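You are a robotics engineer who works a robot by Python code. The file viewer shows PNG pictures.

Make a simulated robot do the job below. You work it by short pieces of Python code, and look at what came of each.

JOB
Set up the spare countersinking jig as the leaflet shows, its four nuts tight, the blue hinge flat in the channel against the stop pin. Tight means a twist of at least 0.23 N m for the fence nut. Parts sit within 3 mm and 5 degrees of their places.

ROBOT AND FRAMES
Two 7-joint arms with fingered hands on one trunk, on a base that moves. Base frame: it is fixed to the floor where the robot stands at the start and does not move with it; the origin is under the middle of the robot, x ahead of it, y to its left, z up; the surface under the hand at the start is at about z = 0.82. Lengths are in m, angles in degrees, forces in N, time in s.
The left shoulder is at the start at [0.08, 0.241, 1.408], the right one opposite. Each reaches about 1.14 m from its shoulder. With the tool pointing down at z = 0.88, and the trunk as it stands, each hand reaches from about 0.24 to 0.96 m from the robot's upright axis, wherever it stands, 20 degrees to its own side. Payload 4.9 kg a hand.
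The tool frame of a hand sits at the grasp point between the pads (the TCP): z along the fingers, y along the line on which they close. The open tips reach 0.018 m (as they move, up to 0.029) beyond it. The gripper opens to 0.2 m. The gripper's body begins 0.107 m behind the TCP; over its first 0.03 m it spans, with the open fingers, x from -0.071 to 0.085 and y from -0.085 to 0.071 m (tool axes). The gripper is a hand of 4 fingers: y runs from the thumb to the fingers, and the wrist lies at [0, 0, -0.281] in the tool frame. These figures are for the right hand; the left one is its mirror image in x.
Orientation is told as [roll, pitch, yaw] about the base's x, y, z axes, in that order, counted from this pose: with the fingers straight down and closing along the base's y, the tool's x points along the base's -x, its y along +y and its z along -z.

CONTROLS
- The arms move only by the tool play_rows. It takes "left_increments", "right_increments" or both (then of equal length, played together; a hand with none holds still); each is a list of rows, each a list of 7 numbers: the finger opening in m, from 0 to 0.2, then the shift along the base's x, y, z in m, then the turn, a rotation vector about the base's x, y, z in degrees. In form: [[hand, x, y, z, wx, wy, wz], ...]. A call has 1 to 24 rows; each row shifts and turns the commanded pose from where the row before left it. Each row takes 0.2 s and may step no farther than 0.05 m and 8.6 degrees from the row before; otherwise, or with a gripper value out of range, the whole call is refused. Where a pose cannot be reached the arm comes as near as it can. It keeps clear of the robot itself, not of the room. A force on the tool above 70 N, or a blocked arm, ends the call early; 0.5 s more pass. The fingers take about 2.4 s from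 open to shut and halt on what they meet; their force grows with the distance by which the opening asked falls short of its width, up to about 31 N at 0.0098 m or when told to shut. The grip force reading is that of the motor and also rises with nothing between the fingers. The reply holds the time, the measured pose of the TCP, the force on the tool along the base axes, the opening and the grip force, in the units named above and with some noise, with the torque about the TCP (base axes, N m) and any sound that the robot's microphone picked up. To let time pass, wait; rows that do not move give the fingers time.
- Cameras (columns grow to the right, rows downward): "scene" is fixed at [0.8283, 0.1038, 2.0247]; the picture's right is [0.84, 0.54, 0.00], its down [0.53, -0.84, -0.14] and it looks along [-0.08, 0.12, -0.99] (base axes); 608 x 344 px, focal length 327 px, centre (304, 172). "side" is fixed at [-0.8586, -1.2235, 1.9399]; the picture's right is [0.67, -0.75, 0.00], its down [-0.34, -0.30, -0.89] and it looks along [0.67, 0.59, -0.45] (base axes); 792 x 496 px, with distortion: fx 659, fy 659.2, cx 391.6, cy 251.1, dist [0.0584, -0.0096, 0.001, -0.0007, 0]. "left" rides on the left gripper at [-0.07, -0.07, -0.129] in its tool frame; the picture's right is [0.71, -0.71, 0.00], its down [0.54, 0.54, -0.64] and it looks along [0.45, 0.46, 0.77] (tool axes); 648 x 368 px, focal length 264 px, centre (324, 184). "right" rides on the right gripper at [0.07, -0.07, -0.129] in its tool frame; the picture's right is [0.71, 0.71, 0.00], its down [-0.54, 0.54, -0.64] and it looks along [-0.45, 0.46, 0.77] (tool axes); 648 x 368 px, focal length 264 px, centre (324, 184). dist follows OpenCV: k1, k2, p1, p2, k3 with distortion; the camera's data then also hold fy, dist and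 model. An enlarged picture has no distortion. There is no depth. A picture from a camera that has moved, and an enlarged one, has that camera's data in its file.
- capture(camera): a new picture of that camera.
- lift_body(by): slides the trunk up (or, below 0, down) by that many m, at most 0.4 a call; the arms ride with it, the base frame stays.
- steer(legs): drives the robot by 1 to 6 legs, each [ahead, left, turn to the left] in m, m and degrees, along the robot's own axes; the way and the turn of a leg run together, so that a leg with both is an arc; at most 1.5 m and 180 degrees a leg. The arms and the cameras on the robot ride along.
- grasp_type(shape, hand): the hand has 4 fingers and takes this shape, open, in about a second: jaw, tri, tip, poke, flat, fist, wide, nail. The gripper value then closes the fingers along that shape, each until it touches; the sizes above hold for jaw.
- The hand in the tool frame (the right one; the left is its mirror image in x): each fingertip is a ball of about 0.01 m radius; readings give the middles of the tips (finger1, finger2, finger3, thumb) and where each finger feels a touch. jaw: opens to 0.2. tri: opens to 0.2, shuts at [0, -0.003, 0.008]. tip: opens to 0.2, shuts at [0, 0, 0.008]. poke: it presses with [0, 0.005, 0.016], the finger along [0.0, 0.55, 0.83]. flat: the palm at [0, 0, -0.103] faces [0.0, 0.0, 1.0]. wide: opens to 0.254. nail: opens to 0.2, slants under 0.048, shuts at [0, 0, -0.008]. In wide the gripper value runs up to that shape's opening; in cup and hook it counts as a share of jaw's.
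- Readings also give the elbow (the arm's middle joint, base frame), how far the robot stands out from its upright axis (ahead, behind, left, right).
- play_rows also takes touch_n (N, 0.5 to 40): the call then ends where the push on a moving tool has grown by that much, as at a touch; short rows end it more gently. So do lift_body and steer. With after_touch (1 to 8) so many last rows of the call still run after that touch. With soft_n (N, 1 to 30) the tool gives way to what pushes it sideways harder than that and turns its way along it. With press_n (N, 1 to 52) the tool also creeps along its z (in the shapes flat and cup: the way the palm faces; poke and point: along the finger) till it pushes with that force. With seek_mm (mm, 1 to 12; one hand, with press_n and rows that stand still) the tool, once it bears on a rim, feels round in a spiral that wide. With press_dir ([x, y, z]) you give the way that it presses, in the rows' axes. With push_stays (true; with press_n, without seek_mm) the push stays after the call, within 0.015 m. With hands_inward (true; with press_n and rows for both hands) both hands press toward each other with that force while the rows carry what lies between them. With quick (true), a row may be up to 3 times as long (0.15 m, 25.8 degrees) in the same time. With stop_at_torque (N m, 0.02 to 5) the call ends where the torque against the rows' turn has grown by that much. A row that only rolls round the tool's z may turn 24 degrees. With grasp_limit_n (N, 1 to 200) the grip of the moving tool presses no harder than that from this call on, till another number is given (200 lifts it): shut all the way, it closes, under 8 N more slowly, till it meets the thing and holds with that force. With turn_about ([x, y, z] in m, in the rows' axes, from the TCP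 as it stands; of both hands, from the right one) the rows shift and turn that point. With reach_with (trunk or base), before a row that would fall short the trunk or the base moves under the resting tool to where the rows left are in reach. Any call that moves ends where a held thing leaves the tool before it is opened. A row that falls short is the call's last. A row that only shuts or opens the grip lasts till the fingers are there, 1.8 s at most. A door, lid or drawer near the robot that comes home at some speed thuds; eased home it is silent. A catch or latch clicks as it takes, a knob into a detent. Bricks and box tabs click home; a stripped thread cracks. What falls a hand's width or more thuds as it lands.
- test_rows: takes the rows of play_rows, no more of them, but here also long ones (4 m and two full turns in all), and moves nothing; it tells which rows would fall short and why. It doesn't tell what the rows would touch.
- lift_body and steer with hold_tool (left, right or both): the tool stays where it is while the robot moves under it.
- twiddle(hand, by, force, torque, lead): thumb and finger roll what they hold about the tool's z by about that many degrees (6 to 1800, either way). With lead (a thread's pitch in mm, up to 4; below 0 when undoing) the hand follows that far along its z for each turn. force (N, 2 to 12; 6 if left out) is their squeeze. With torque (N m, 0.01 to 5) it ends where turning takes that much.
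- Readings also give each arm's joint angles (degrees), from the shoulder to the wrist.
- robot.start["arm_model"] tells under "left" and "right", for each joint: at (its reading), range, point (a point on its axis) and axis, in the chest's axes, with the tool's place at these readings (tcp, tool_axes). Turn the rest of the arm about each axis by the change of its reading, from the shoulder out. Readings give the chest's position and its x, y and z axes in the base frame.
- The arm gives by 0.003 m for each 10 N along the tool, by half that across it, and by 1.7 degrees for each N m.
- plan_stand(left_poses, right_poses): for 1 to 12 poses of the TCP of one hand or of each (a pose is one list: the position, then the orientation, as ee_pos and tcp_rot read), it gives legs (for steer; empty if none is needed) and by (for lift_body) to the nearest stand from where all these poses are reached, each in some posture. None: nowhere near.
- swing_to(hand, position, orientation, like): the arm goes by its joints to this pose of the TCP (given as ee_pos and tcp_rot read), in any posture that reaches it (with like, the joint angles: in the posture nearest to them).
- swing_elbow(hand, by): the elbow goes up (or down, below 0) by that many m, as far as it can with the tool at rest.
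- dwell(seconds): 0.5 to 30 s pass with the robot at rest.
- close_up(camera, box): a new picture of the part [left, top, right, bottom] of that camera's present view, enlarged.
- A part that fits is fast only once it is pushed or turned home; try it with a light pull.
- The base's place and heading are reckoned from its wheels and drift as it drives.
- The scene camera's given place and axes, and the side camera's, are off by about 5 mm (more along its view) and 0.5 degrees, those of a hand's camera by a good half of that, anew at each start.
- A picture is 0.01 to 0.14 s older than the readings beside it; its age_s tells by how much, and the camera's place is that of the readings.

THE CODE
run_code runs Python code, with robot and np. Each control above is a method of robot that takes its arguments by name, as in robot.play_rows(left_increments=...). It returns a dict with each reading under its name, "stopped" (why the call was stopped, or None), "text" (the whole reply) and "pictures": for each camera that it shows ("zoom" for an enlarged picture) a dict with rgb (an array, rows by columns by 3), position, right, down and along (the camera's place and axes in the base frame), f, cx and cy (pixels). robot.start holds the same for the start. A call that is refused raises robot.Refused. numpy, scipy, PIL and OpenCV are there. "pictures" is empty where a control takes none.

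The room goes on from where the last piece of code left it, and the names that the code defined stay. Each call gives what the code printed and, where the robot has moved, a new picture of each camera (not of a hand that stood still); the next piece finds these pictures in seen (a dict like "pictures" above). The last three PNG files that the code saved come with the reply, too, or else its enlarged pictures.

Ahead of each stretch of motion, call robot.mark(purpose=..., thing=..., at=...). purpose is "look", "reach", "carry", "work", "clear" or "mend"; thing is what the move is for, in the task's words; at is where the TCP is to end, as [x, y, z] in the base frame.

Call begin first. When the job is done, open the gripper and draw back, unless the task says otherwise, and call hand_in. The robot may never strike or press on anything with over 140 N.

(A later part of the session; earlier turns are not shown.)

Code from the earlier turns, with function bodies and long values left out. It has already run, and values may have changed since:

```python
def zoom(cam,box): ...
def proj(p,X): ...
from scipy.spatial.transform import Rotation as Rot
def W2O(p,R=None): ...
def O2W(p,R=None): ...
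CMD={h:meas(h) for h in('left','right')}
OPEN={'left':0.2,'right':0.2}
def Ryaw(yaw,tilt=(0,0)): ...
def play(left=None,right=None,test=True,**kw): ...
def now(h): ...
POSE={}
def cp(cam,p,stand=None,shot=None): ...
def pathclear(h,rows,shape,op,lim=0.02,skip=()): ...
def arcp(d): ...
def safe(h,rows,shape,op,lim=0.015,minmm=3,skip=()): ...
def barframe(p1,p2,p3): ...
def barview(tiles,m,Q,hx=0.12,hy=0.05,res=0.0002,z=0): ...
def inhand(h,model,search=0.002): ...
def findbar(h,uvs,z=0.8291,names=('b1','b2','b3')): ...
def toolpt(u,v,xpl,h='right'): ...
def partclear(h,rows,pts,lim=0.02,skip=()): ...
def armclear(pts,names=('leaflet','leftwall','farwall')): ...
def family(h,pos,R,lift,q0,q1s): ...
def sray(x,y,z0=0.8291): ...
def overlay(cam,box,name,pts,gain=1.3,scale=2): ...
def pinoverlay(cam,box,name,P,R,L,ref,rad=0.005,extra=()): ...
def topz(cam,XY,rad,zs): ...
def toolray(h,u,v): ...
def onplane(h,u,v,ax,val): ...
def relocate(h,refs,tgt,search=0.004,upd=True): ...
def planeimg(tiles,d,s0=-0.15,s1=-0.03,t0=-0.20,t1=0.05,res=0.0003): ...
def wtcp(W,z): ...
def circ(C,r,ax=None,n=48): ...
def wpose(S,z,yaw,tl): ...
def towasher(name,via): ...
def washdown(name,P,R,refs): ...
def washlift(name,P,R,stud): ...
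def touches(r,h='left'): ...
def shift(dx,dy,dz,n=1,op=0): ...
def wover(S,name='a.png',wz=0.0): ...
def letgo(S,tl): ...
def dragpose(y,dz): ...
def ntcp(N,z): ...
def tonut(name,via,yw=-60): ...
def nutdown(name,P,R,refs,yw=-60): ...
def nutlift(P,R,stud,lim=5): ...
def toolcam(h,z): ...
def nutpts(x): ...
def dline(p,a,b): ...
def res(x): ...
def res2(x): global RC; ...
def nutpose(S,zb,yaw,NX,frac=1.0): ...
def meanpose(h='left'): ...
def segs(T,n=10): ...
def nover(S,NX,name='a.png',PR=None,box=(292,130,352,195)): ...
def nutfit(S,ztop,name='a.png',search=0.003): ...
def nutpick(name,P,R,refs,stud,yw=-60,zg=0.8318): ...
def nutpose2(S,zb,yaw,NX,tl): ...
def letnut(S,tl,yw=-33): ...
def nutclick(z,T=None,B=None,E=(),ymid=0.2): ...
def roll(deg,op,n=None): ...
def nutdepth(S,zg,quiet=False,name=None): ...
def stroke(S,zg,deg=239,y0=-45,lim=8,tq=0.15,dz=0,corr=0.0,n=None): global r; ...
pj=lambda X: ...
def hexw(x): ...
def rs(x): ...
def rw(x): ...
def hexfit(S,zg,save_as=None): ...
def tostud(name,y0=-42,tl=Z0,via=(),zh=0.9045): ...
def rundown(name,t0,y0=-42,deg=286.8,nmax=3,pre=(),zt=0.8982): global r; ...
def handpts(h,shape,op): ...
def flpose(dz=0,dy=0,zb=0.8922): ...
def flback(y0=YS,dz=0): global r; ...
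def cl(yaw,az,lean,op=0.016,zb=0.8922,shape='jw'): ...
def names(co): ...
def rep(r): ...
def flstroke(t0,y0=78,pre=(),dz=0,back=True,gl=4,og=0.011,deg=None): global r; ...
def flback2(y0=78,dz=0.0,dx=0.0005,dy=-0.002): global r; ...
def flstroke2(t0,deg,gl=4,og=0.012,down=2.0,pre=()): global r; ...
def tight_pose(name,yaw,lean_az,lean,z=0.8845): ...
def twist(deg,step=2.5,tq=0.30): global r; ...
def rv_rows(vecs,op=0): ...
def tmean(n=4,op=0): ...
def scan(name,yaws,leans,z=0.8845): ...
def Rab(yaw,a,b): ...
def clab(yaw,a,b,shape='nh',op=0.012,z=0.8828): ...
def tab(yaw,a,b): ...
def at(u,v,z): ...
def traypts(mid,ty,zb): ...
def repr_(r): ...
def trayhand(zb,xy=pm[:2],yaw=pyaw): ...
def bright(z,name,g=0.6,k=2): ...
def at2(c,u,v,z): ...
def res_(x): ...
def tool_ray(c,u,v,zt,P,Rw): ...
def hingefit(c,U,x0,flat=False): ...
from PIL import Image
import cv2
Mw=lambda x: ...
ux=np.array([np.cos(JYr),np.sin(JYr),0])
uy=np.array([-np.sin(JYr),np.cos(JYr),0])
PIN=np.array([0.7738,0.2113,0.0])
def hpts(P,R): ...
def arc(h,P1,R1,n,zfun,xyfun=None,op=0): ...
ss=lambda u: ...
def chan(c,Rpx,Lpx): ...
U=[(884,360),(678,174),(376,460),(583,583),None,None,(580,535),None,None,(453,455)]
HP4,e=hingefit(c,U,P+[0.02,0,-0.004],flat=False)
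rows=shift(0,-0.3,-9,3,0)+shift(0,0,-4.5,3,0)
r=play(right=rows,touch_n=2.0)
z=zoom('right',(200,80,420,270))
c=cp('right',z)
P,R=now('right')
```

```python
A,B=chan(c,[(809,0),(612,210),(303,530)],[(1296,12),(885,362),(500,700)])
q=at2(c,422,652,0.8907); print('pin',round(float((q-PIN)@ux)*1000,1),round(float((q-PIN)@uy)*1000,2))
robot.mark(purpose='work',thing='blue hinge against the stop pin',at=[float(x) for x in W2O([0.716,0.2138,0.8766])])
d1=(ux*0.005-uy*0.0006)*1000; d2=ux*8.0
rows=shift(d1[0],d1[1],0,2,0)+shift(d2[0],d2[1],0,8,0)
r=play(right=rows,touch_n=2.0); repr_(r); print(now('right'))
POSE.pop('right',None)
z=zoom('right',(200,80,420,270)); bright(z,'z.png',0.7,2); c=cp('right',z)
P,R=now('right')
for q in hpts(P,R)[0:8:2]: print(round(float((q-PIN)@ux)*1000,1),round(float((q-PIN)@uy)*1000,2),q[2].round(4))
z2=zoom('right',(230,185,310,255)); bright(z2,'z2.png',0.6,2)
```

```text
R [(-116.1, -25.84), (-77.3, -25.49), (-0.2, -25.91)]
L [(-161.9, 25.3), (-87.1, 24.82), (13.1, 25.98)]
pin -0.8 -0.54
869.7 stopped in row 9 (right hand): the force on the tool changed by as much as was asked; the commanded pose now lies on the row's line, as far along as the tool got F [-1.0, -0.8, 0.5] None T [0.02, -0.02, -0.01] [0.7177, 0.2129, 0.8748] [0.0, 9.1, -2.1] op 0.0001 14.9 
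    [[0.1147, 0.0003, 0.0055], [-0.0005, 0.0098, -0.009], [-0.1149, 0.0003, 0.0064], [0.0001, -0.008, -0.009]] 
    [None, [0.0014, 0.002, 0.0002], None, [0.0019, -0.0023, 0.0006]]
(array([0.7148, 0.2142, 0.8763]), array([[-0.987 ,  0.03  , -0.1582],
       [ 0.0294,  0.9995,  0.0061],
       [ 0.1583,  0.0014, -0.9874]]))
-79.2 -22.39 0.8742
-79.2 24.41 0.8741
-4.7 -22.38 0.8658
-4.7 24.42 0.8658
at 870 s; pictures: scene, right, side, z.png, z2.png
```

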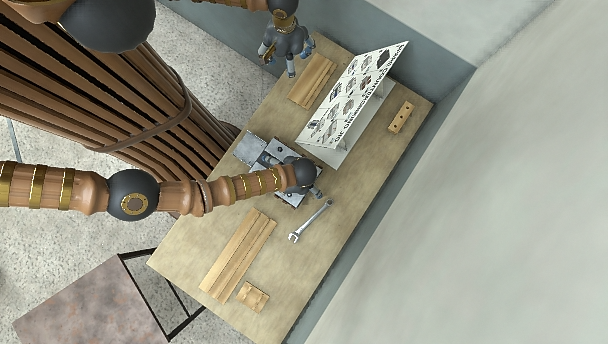

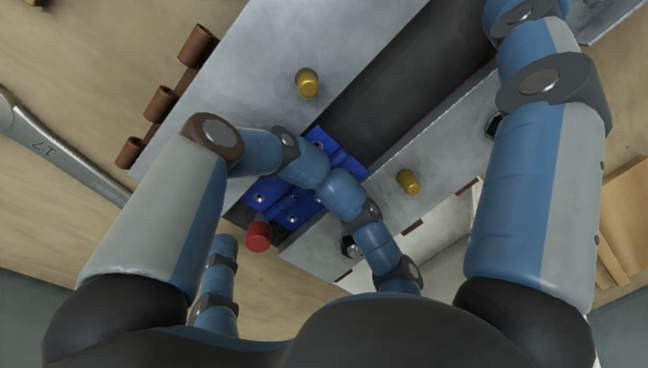

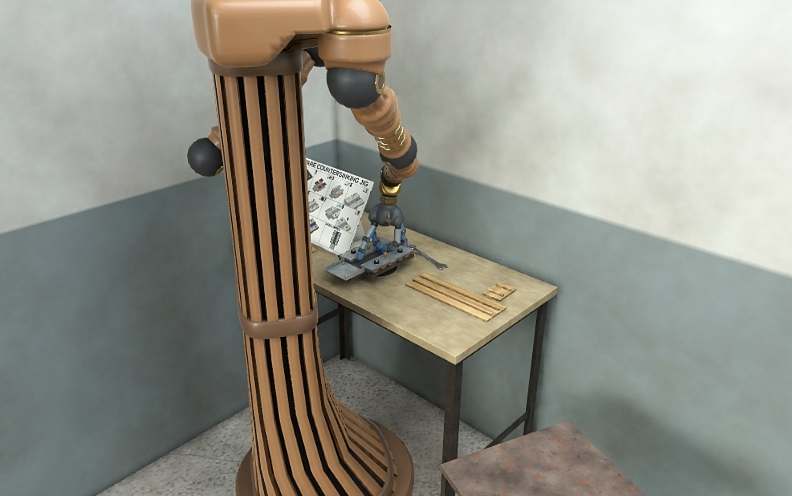

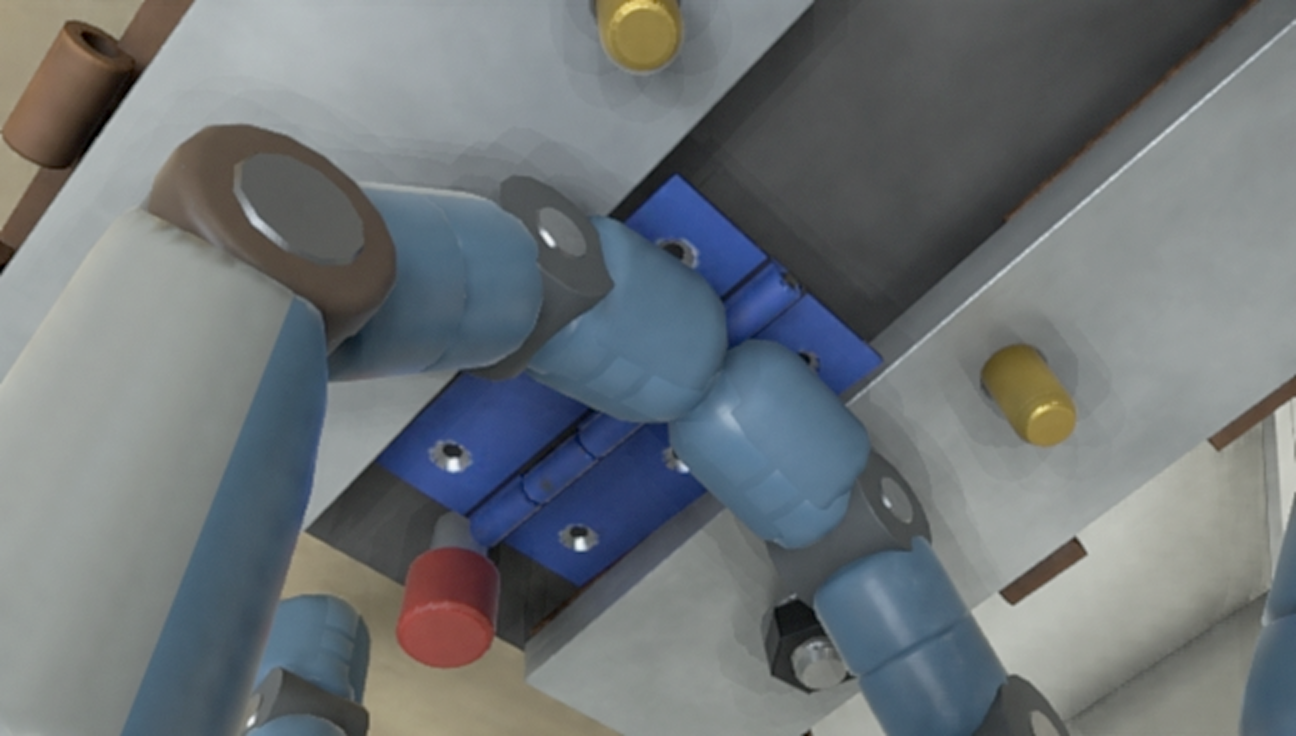

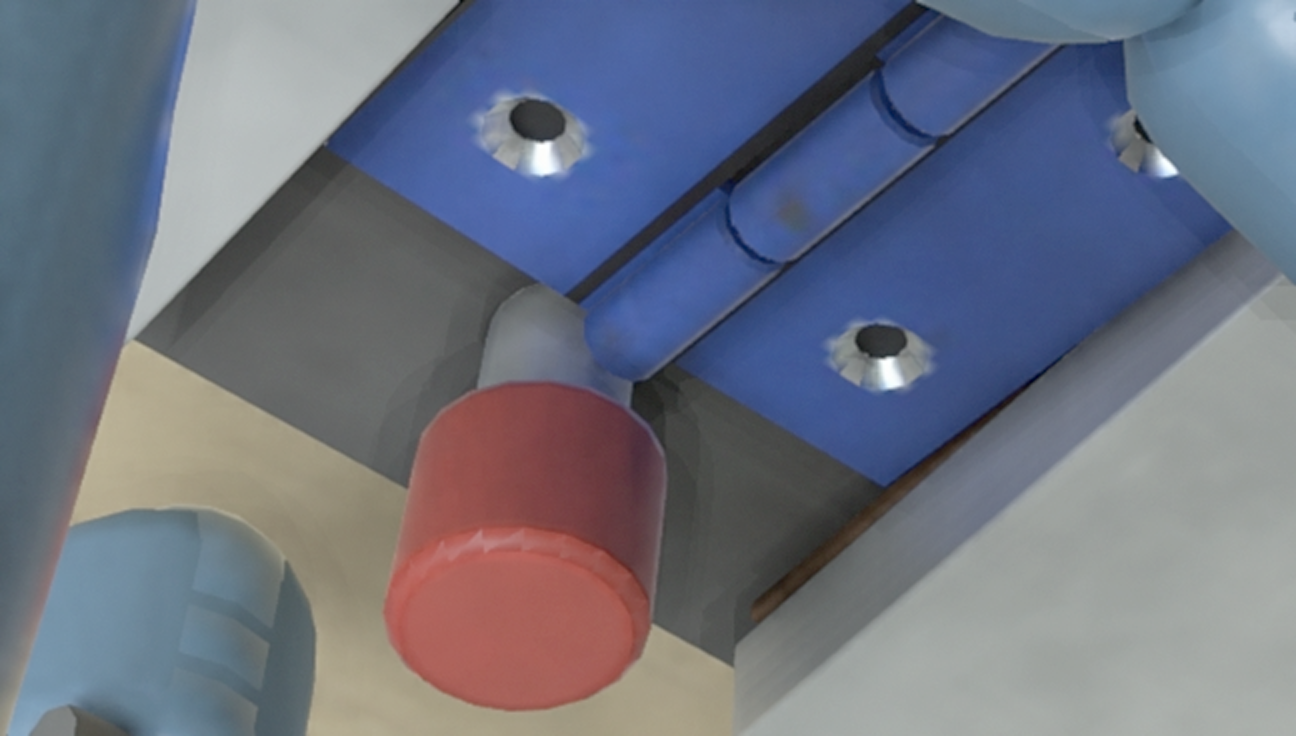

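```python
robot.mark(purpose='clear',thing='blue hinge',at=[float(x) for x in W2O([0.70,0.205,0.925])])
r=play(right=[[0.006,0,0,0,0,0,0]]); OPEN['right']=0.006; repr_(r)
if r['right_opening']>0.003 and r['right_finger_force']<3:
    rows=shift(0,0,3,1,0.006)+shift(0,0,8,1,0.01)+shift(-2,0,13,1,0.03)+shift(-4,0,13,1,0.05)+shift(-3,0,8,1,0.06)+shift(-1,0,3,1,0.06)
    print(pathclear('right',rows,'nail',None,lim=0.01))
    r=play(right=rows); OPEN['right']=0.06; repr_(r)
print(now('right'))
POSE.pop('right',None)
z=zoom('right',(200,70,420,260)); bright(z,'z.png',0.7,2); c=cp('right',z)
```

```text
871.0 None F [-1.3, 0.0, 0.3] [-0.18, -0.1, 0.25] T [-0.03, -0.01, 0.01] [0.7179, 0.212, 0.8759] [0.0, 9.1, -2.1] op 0.0062 0.1 
    [[0.1387, -0.0001, -0.0078], [-0.0003, 0.0112, -0.0088], [-0.143, -0.0004, -0.0111], [0.0, -0.0116, -0.0085]] 
    None
{('leaves', 'tip'): (0.7, 0), ('barL', 'tip'): (1.2, 0), ('barR', 'tip'): (1.9, 0), ('barR', 'finger'): (9.3, 0), ('barL', 'finger'): (9.4, 0), ('jig', 'tip'): (9.5, 0)}
872.9 None F [0.3, 0.7, 0.4] None T [0.0, -0.02, 0.0] [0.7085, 0.2122, 0.925] [0.0, 9.1, -2.1] op 0.0561 0.0 
    [[0.1465, -0.0003, -0.0139], [0.0002, 0.0402, 0.0001], [-0.1454, 0.0006, -0.0133], [-0.0001, -0.0403, 0.0009]] 
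    None
(array([0.7054, 0.214 , 0.9259]), array([[-0.9872,  0.0307, -0.1566],
       [ 0.0305,  0.9995,  0.004 ],
       [ 0.1566, -0.0008, -0.9877]]))
at 873 s; pictures: scene, right, side, z.png
```

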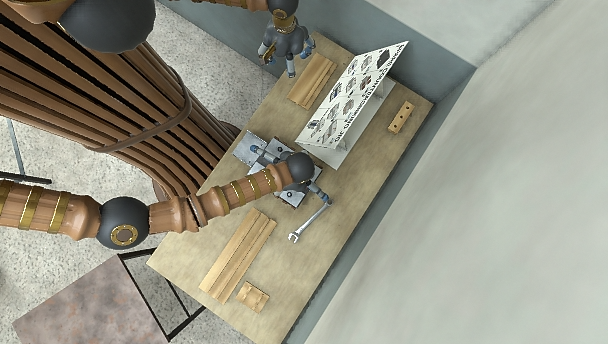

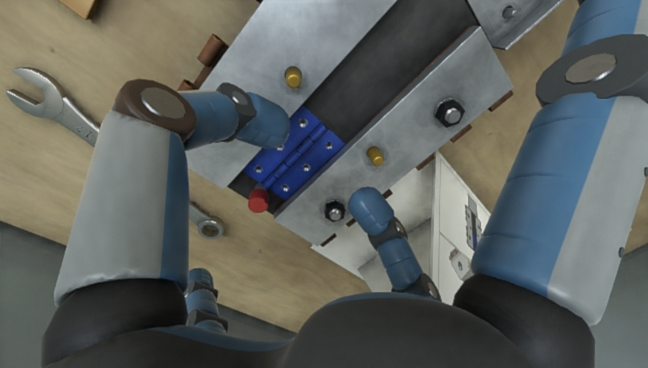

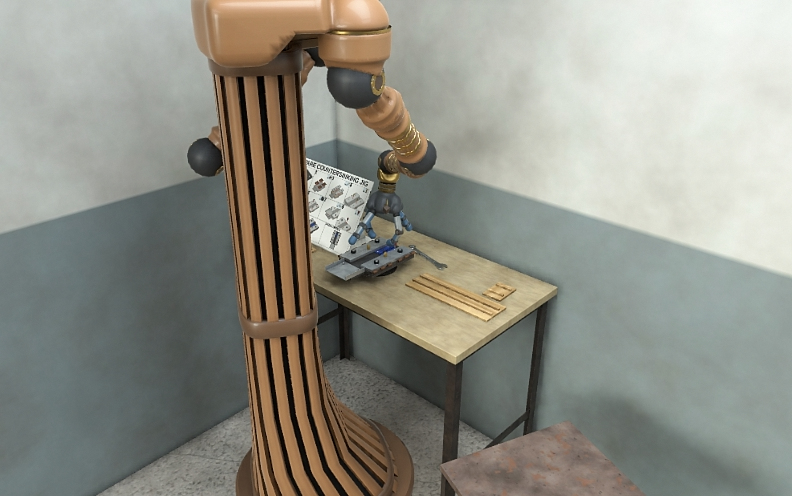

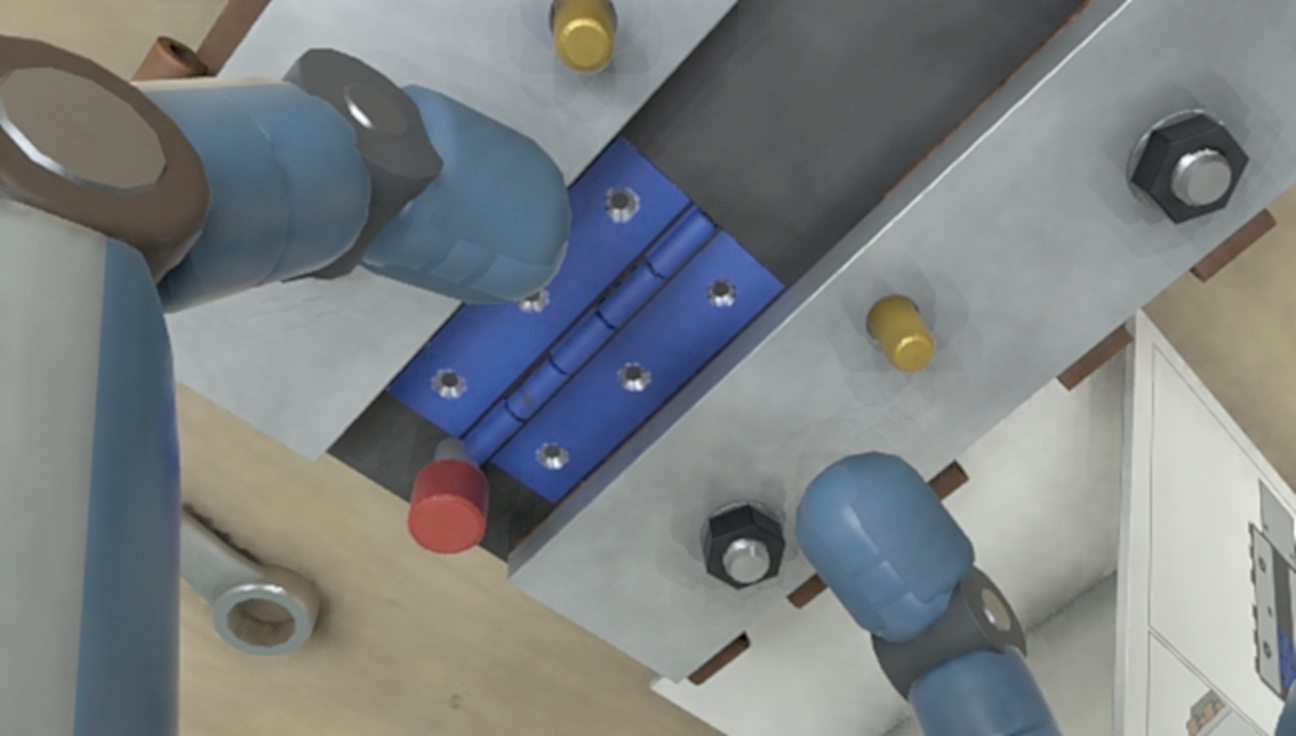

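```python
U=[(785,286),None,None,(554,504),(721,292),(633,376),(552,455),(621,204),None,(449,383)]
for fl in (False,True):
    HP5,e=hingefit(c,U,[0.7315,0.2126,0.8673],flat=fl); print(np.round(HP5[:3],4),np.degrees(HP5[3:]).round(2),e)
    for q in Mw(HP5)[:4]: print('  ',round(float((q-PIN)@ux)*1000,1),round(float((q-PIN)@uy)*1000,2),q[2].round(4))
q=at2(c,447,523,0.8907); print('pin top',round(float((q-PIN)@ux)*1000,1),round(float((q-PIN)@uy)*1000,2))
A,B=chan(c,[(738,0),(567,187),(314,460)],[(1131,0),(830,280),(510,578)])
z2=zoom('right',(235,165,305,222)); im=bright(z2,'z2.png',0.55,2); c2=cp('right',z2)
th=np.linspace(0,2*np.pi,80)
ov=im.copy()
pc=at2(c,447,523,0.8907)
for rr,zz,col in((0.00495,0.8653,(0,255,0)),(0.00495,0.8673,(255,255,0)),(0.0076,0.8907,(0,255,255)),(0.0076,0.876,(0,255,255))):
    Q=np.c_[pc[0]+rr*np.cos(th),pc[1]+rr*np.sin(th),np.full(80,zz)]
    cv2.polylines(ov,[np.round(proj(c2,Q)*2+0.5).astype(np.int32)],True,col,1)
Image.fromarray(ov).save('ov.png')
```

```text
[0.7317 0.2131 0.8681] [ 0.39 -0.08 -2.04] 0.8018691050237895
   -79.5 24.14 0.8682
   -79.8 -22.66 0.8679
   -4.8 -23.07 0.868
   -4.5 23.73 0.8683
[0.7316 0.213  0.8683] [ 0.   -0.   -2.05] 0.9861244907778298
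   -79.6 24.09 0.8683
   -79.8 -22.71 0.8683
   -4.8 -23.13 0.8683
   -4.6 23.67 0.8683
pin top 0.7 -0.37
R [(-112.6, -25.8), (-67.7, -25.9), (13.7, -26.6)]
L [(-161.5, 25.83), (-88.5, 25.76), (13.5, 25.71)]
at 873 s; pictures: z2.png, ov.png
```

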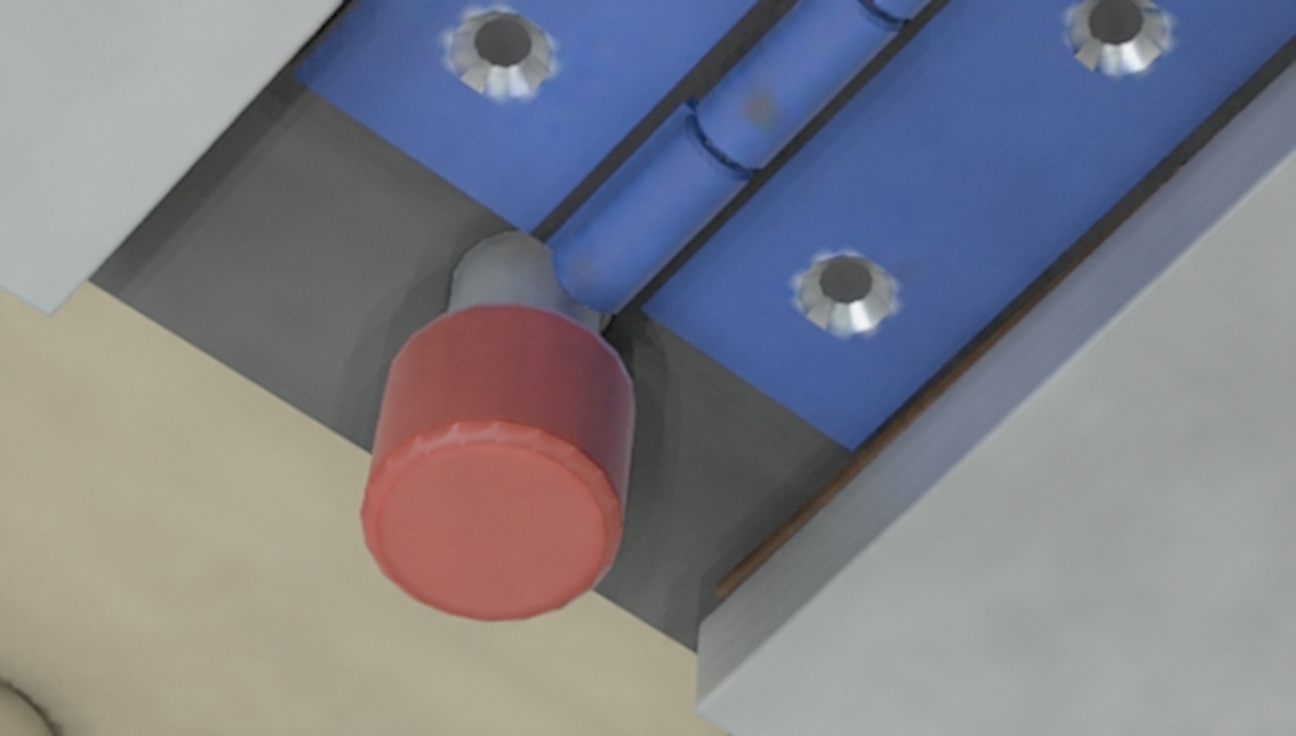

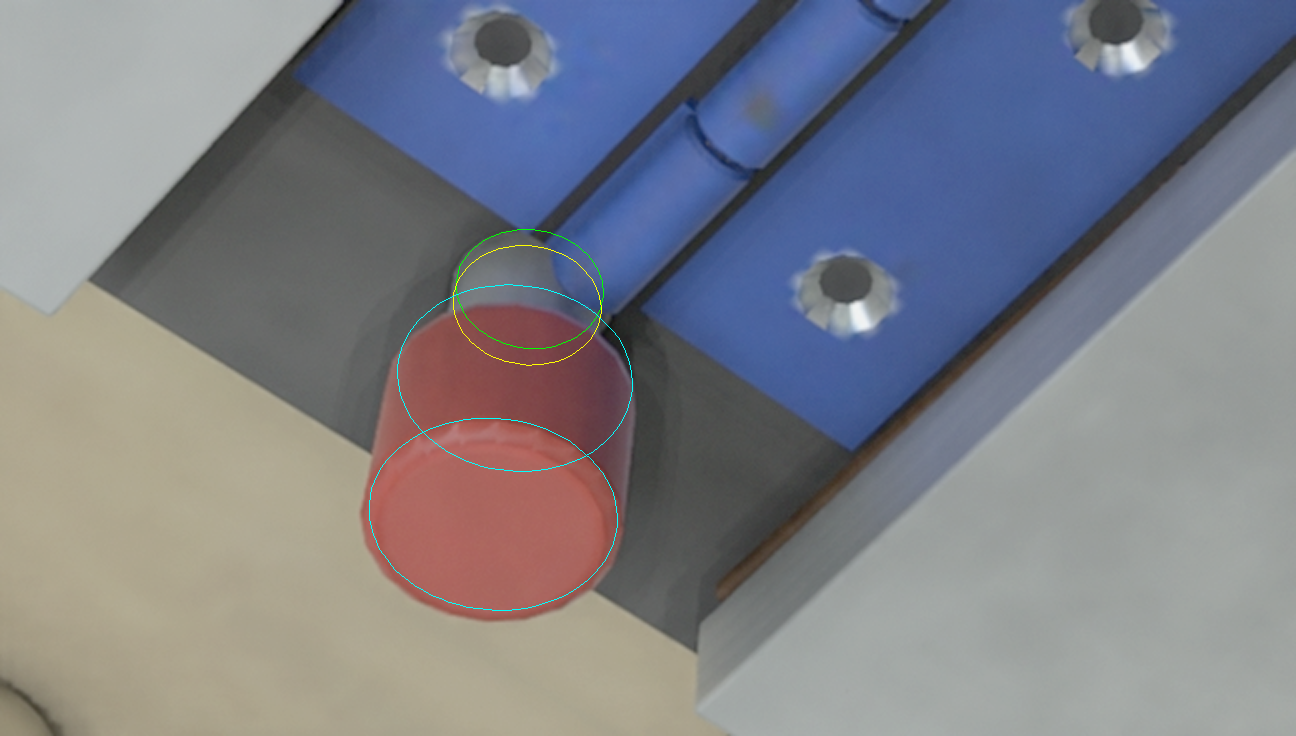

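```python
Pe=np.array([0.56,-0.10,1.04])
robot.mark(purpose='clear',thing='countersinking jig',at=[float(x) for x in W2O(Pe)])
rows=arc('right',Pe,Ryaw(-20,(0,0)),16,lambda t,a,b:a+(b-a)*ss(t/0.7),lambda t:ss((t-0.08)/0.92),op=0.06)
for i,w in enumerate(rows): w[0]=float(0.06+0.04*ss((i-4)/8))
wc=pathclear('right',rows,'nail',None,lim=0.04); print(wc, np.abs(np.array(rows)[:,1:4]).max(0))
if min([v[0] for v in wc.values()]+[99])>12:
    r=play(right=rows); OPEN['right']=0.1; repr_(r); rep(r)
    z=zoom('scene',(222,122,342,216)); bright(z,'top.png',0.9,2)
    z=zoom('side',(318,222,428,296)); bright(z,'side.png',0.9,2)
```

```text
{('dL', 'tip'): (17.7, 0), ('dR', 'tip'): (17.8, 0), ('barR', 'tip'): (28.8, 0), ('barL', 'tip'): (28.9, 0), ('leaflet', 'finger'): (29.2, 0), ('leaves', 'tip'): (32.5, 0), ('sFR', 'tip'): (33.4, 0), ('sFL', 'tip'): (33.5, 0)} [0.015  0.0318 0.0154]
876.7 None F [-0.5, 0.3, -0.2] None T [0.0, -0.02, -0.01] [0.5594, -0.1022, 1.0385] [0.1, 0.1, -20.5] op 0.0989 0.0 
    [[0.1465, -0.0003, -0.0139], [-0.0006, 0.059, 0.0075], [-0.1454, 0.0006, -0.0133], [0.0001, -0.059, 0.008]] 
    None
876.7 None F [-0.1, 0.2, -0.2] T [-0.02, -0.03, -0.02] [0.5062, 0.533, 1.0191] [0.0, 0.0, -47.3] op 0.0799 0.0 
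    [[-0.0491, 0.0, 0.0088], [0.0, 0.05, 0.0079], [0.0489, 0.0007, 0.008], [-0.0001, -0.0501, 0.0076]] 
    None
at 877 s; pictures: scene, right, side, top.png, side.png
```

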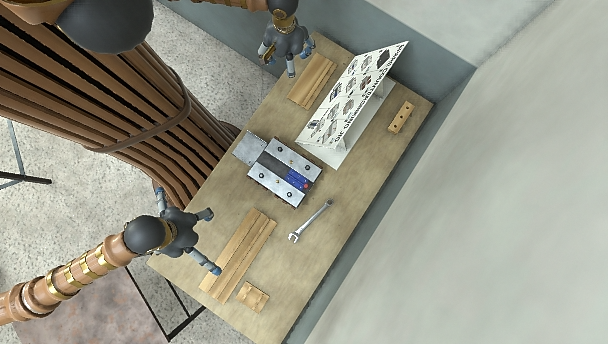

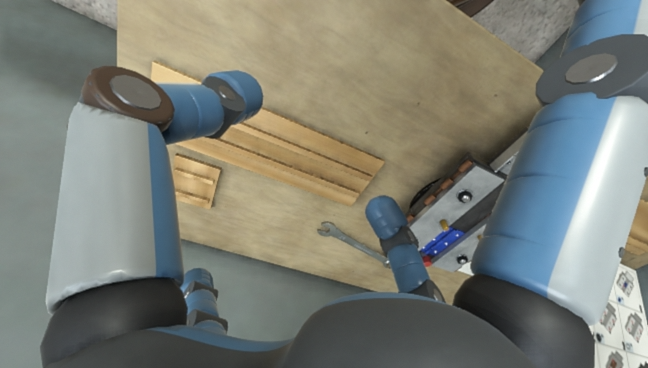

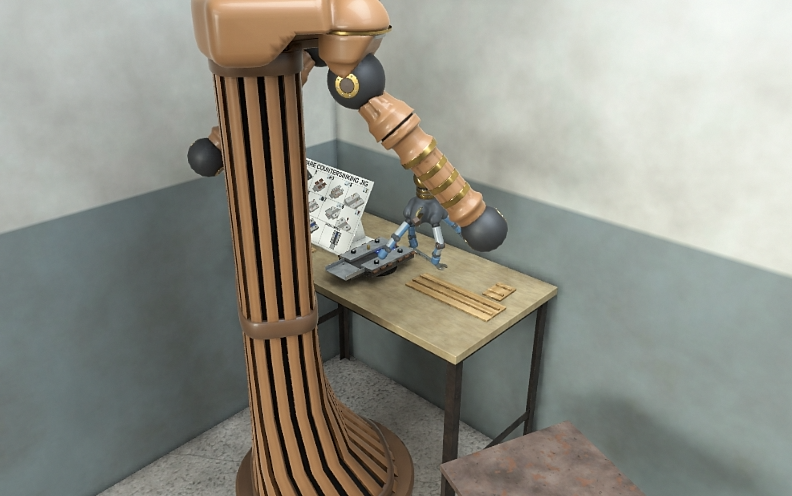

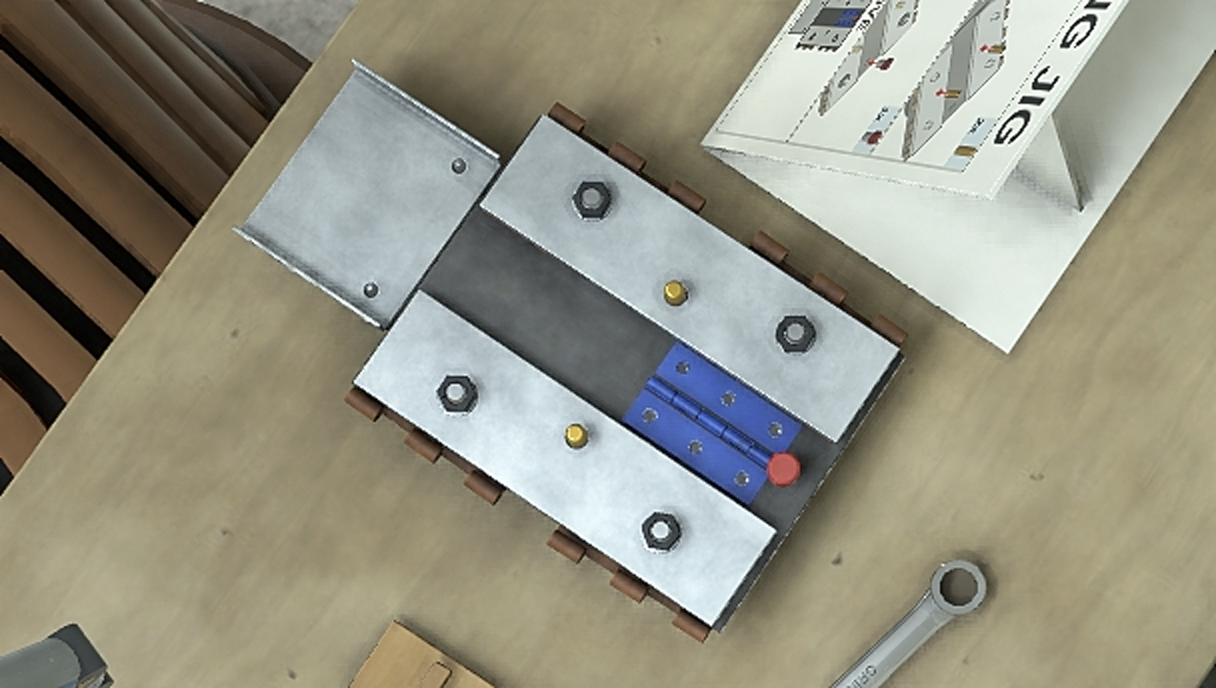

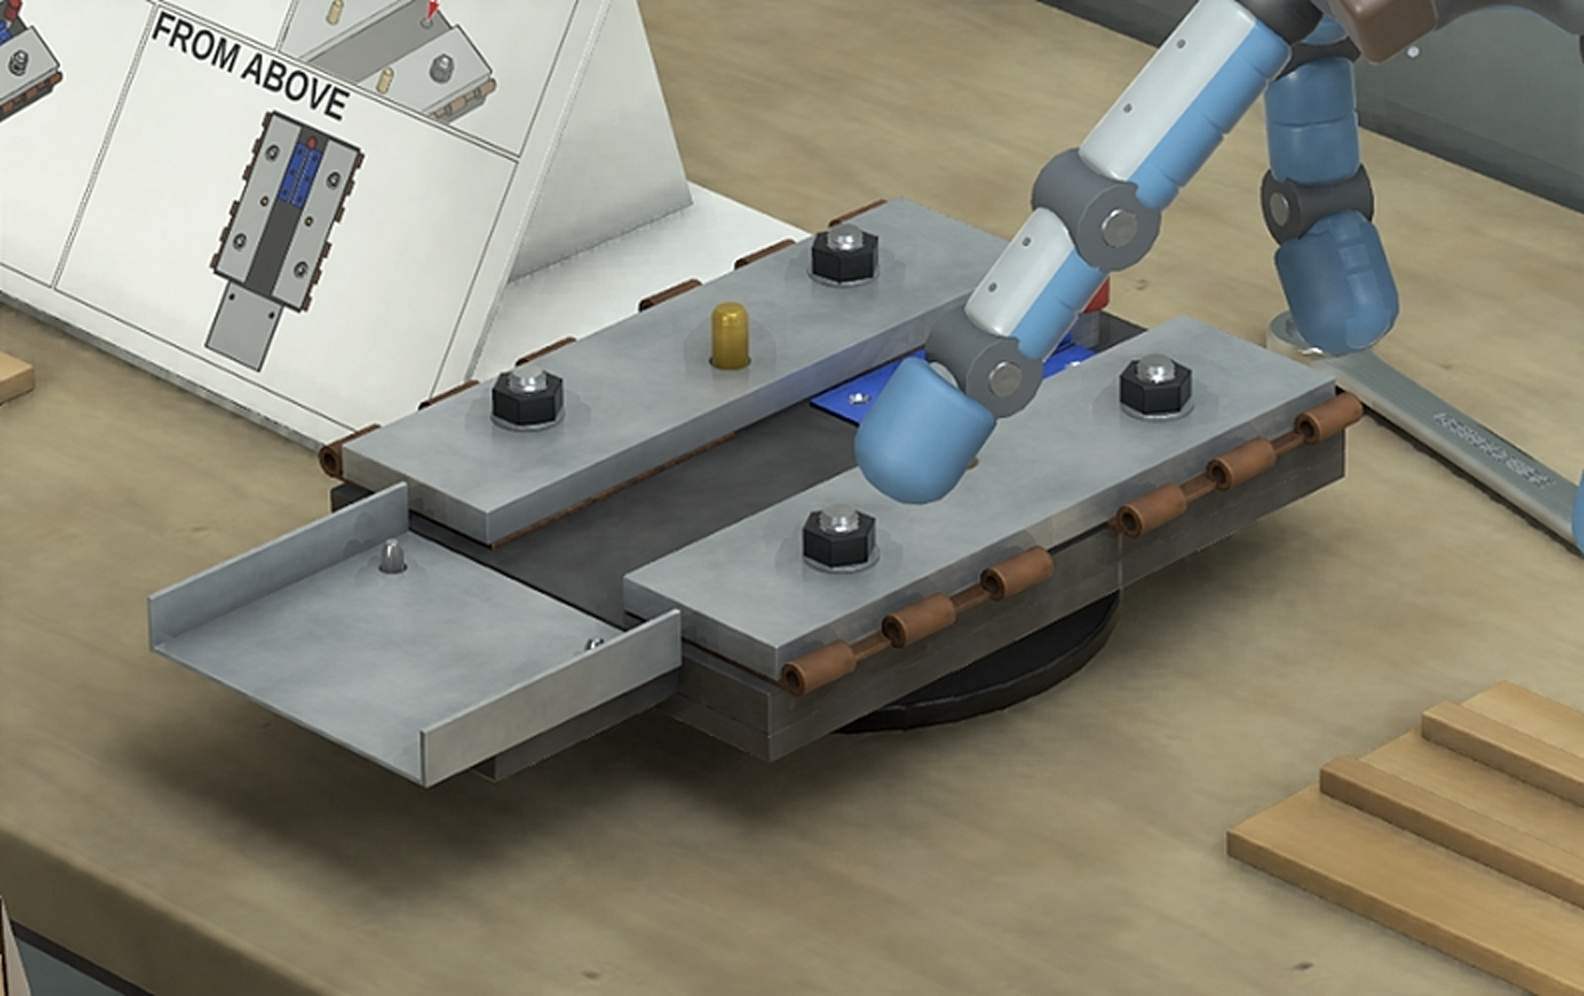

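```python
a=robot.start['pictures']['scene']['rgb']; b=robot.capture(camera='scene')['pictures']['scene']['rgb']
im=np.hstack([a[:,120:460],b[:,120:460]]).astype(np.uint8)
Image.fromarray(im).resize((im.shape[1]*2,im.shape[0]*2),Image.LANCZOS).save('cmp.png')
```

```text
at 877 s; pictures: cmp.png
```

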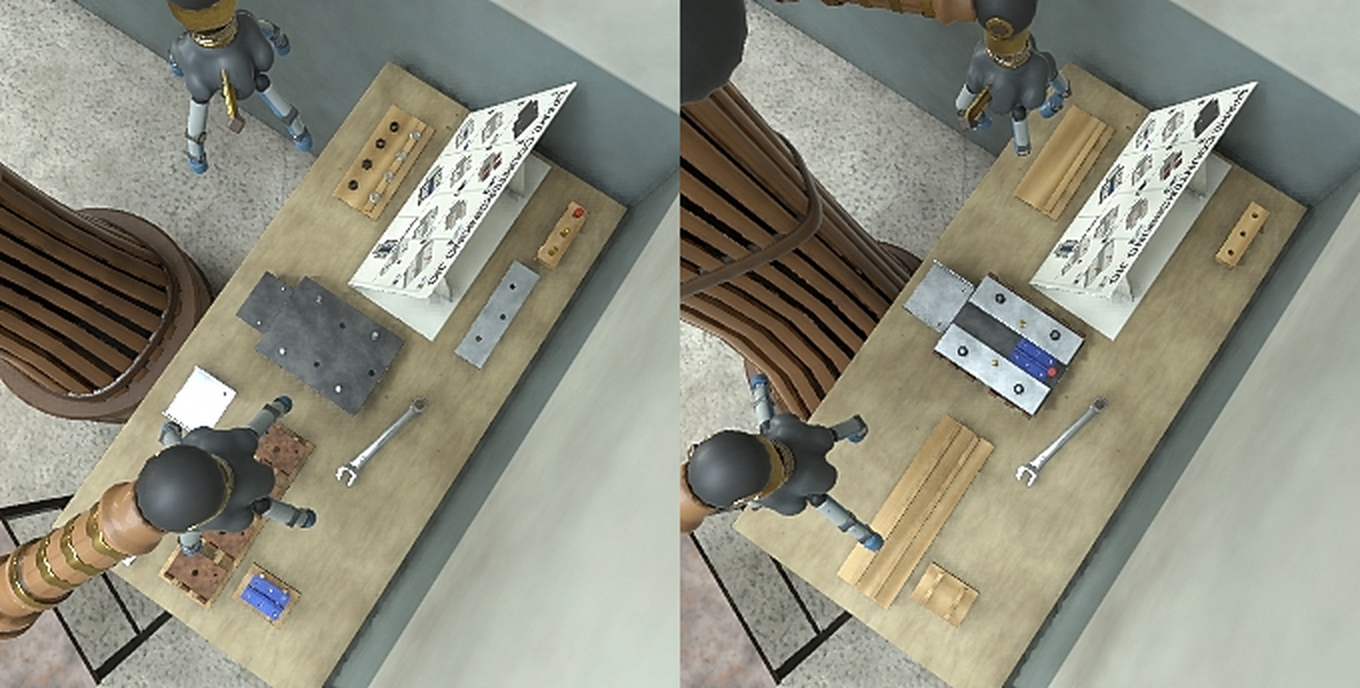

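Request:
hand_in()

```text
Handed in.
```

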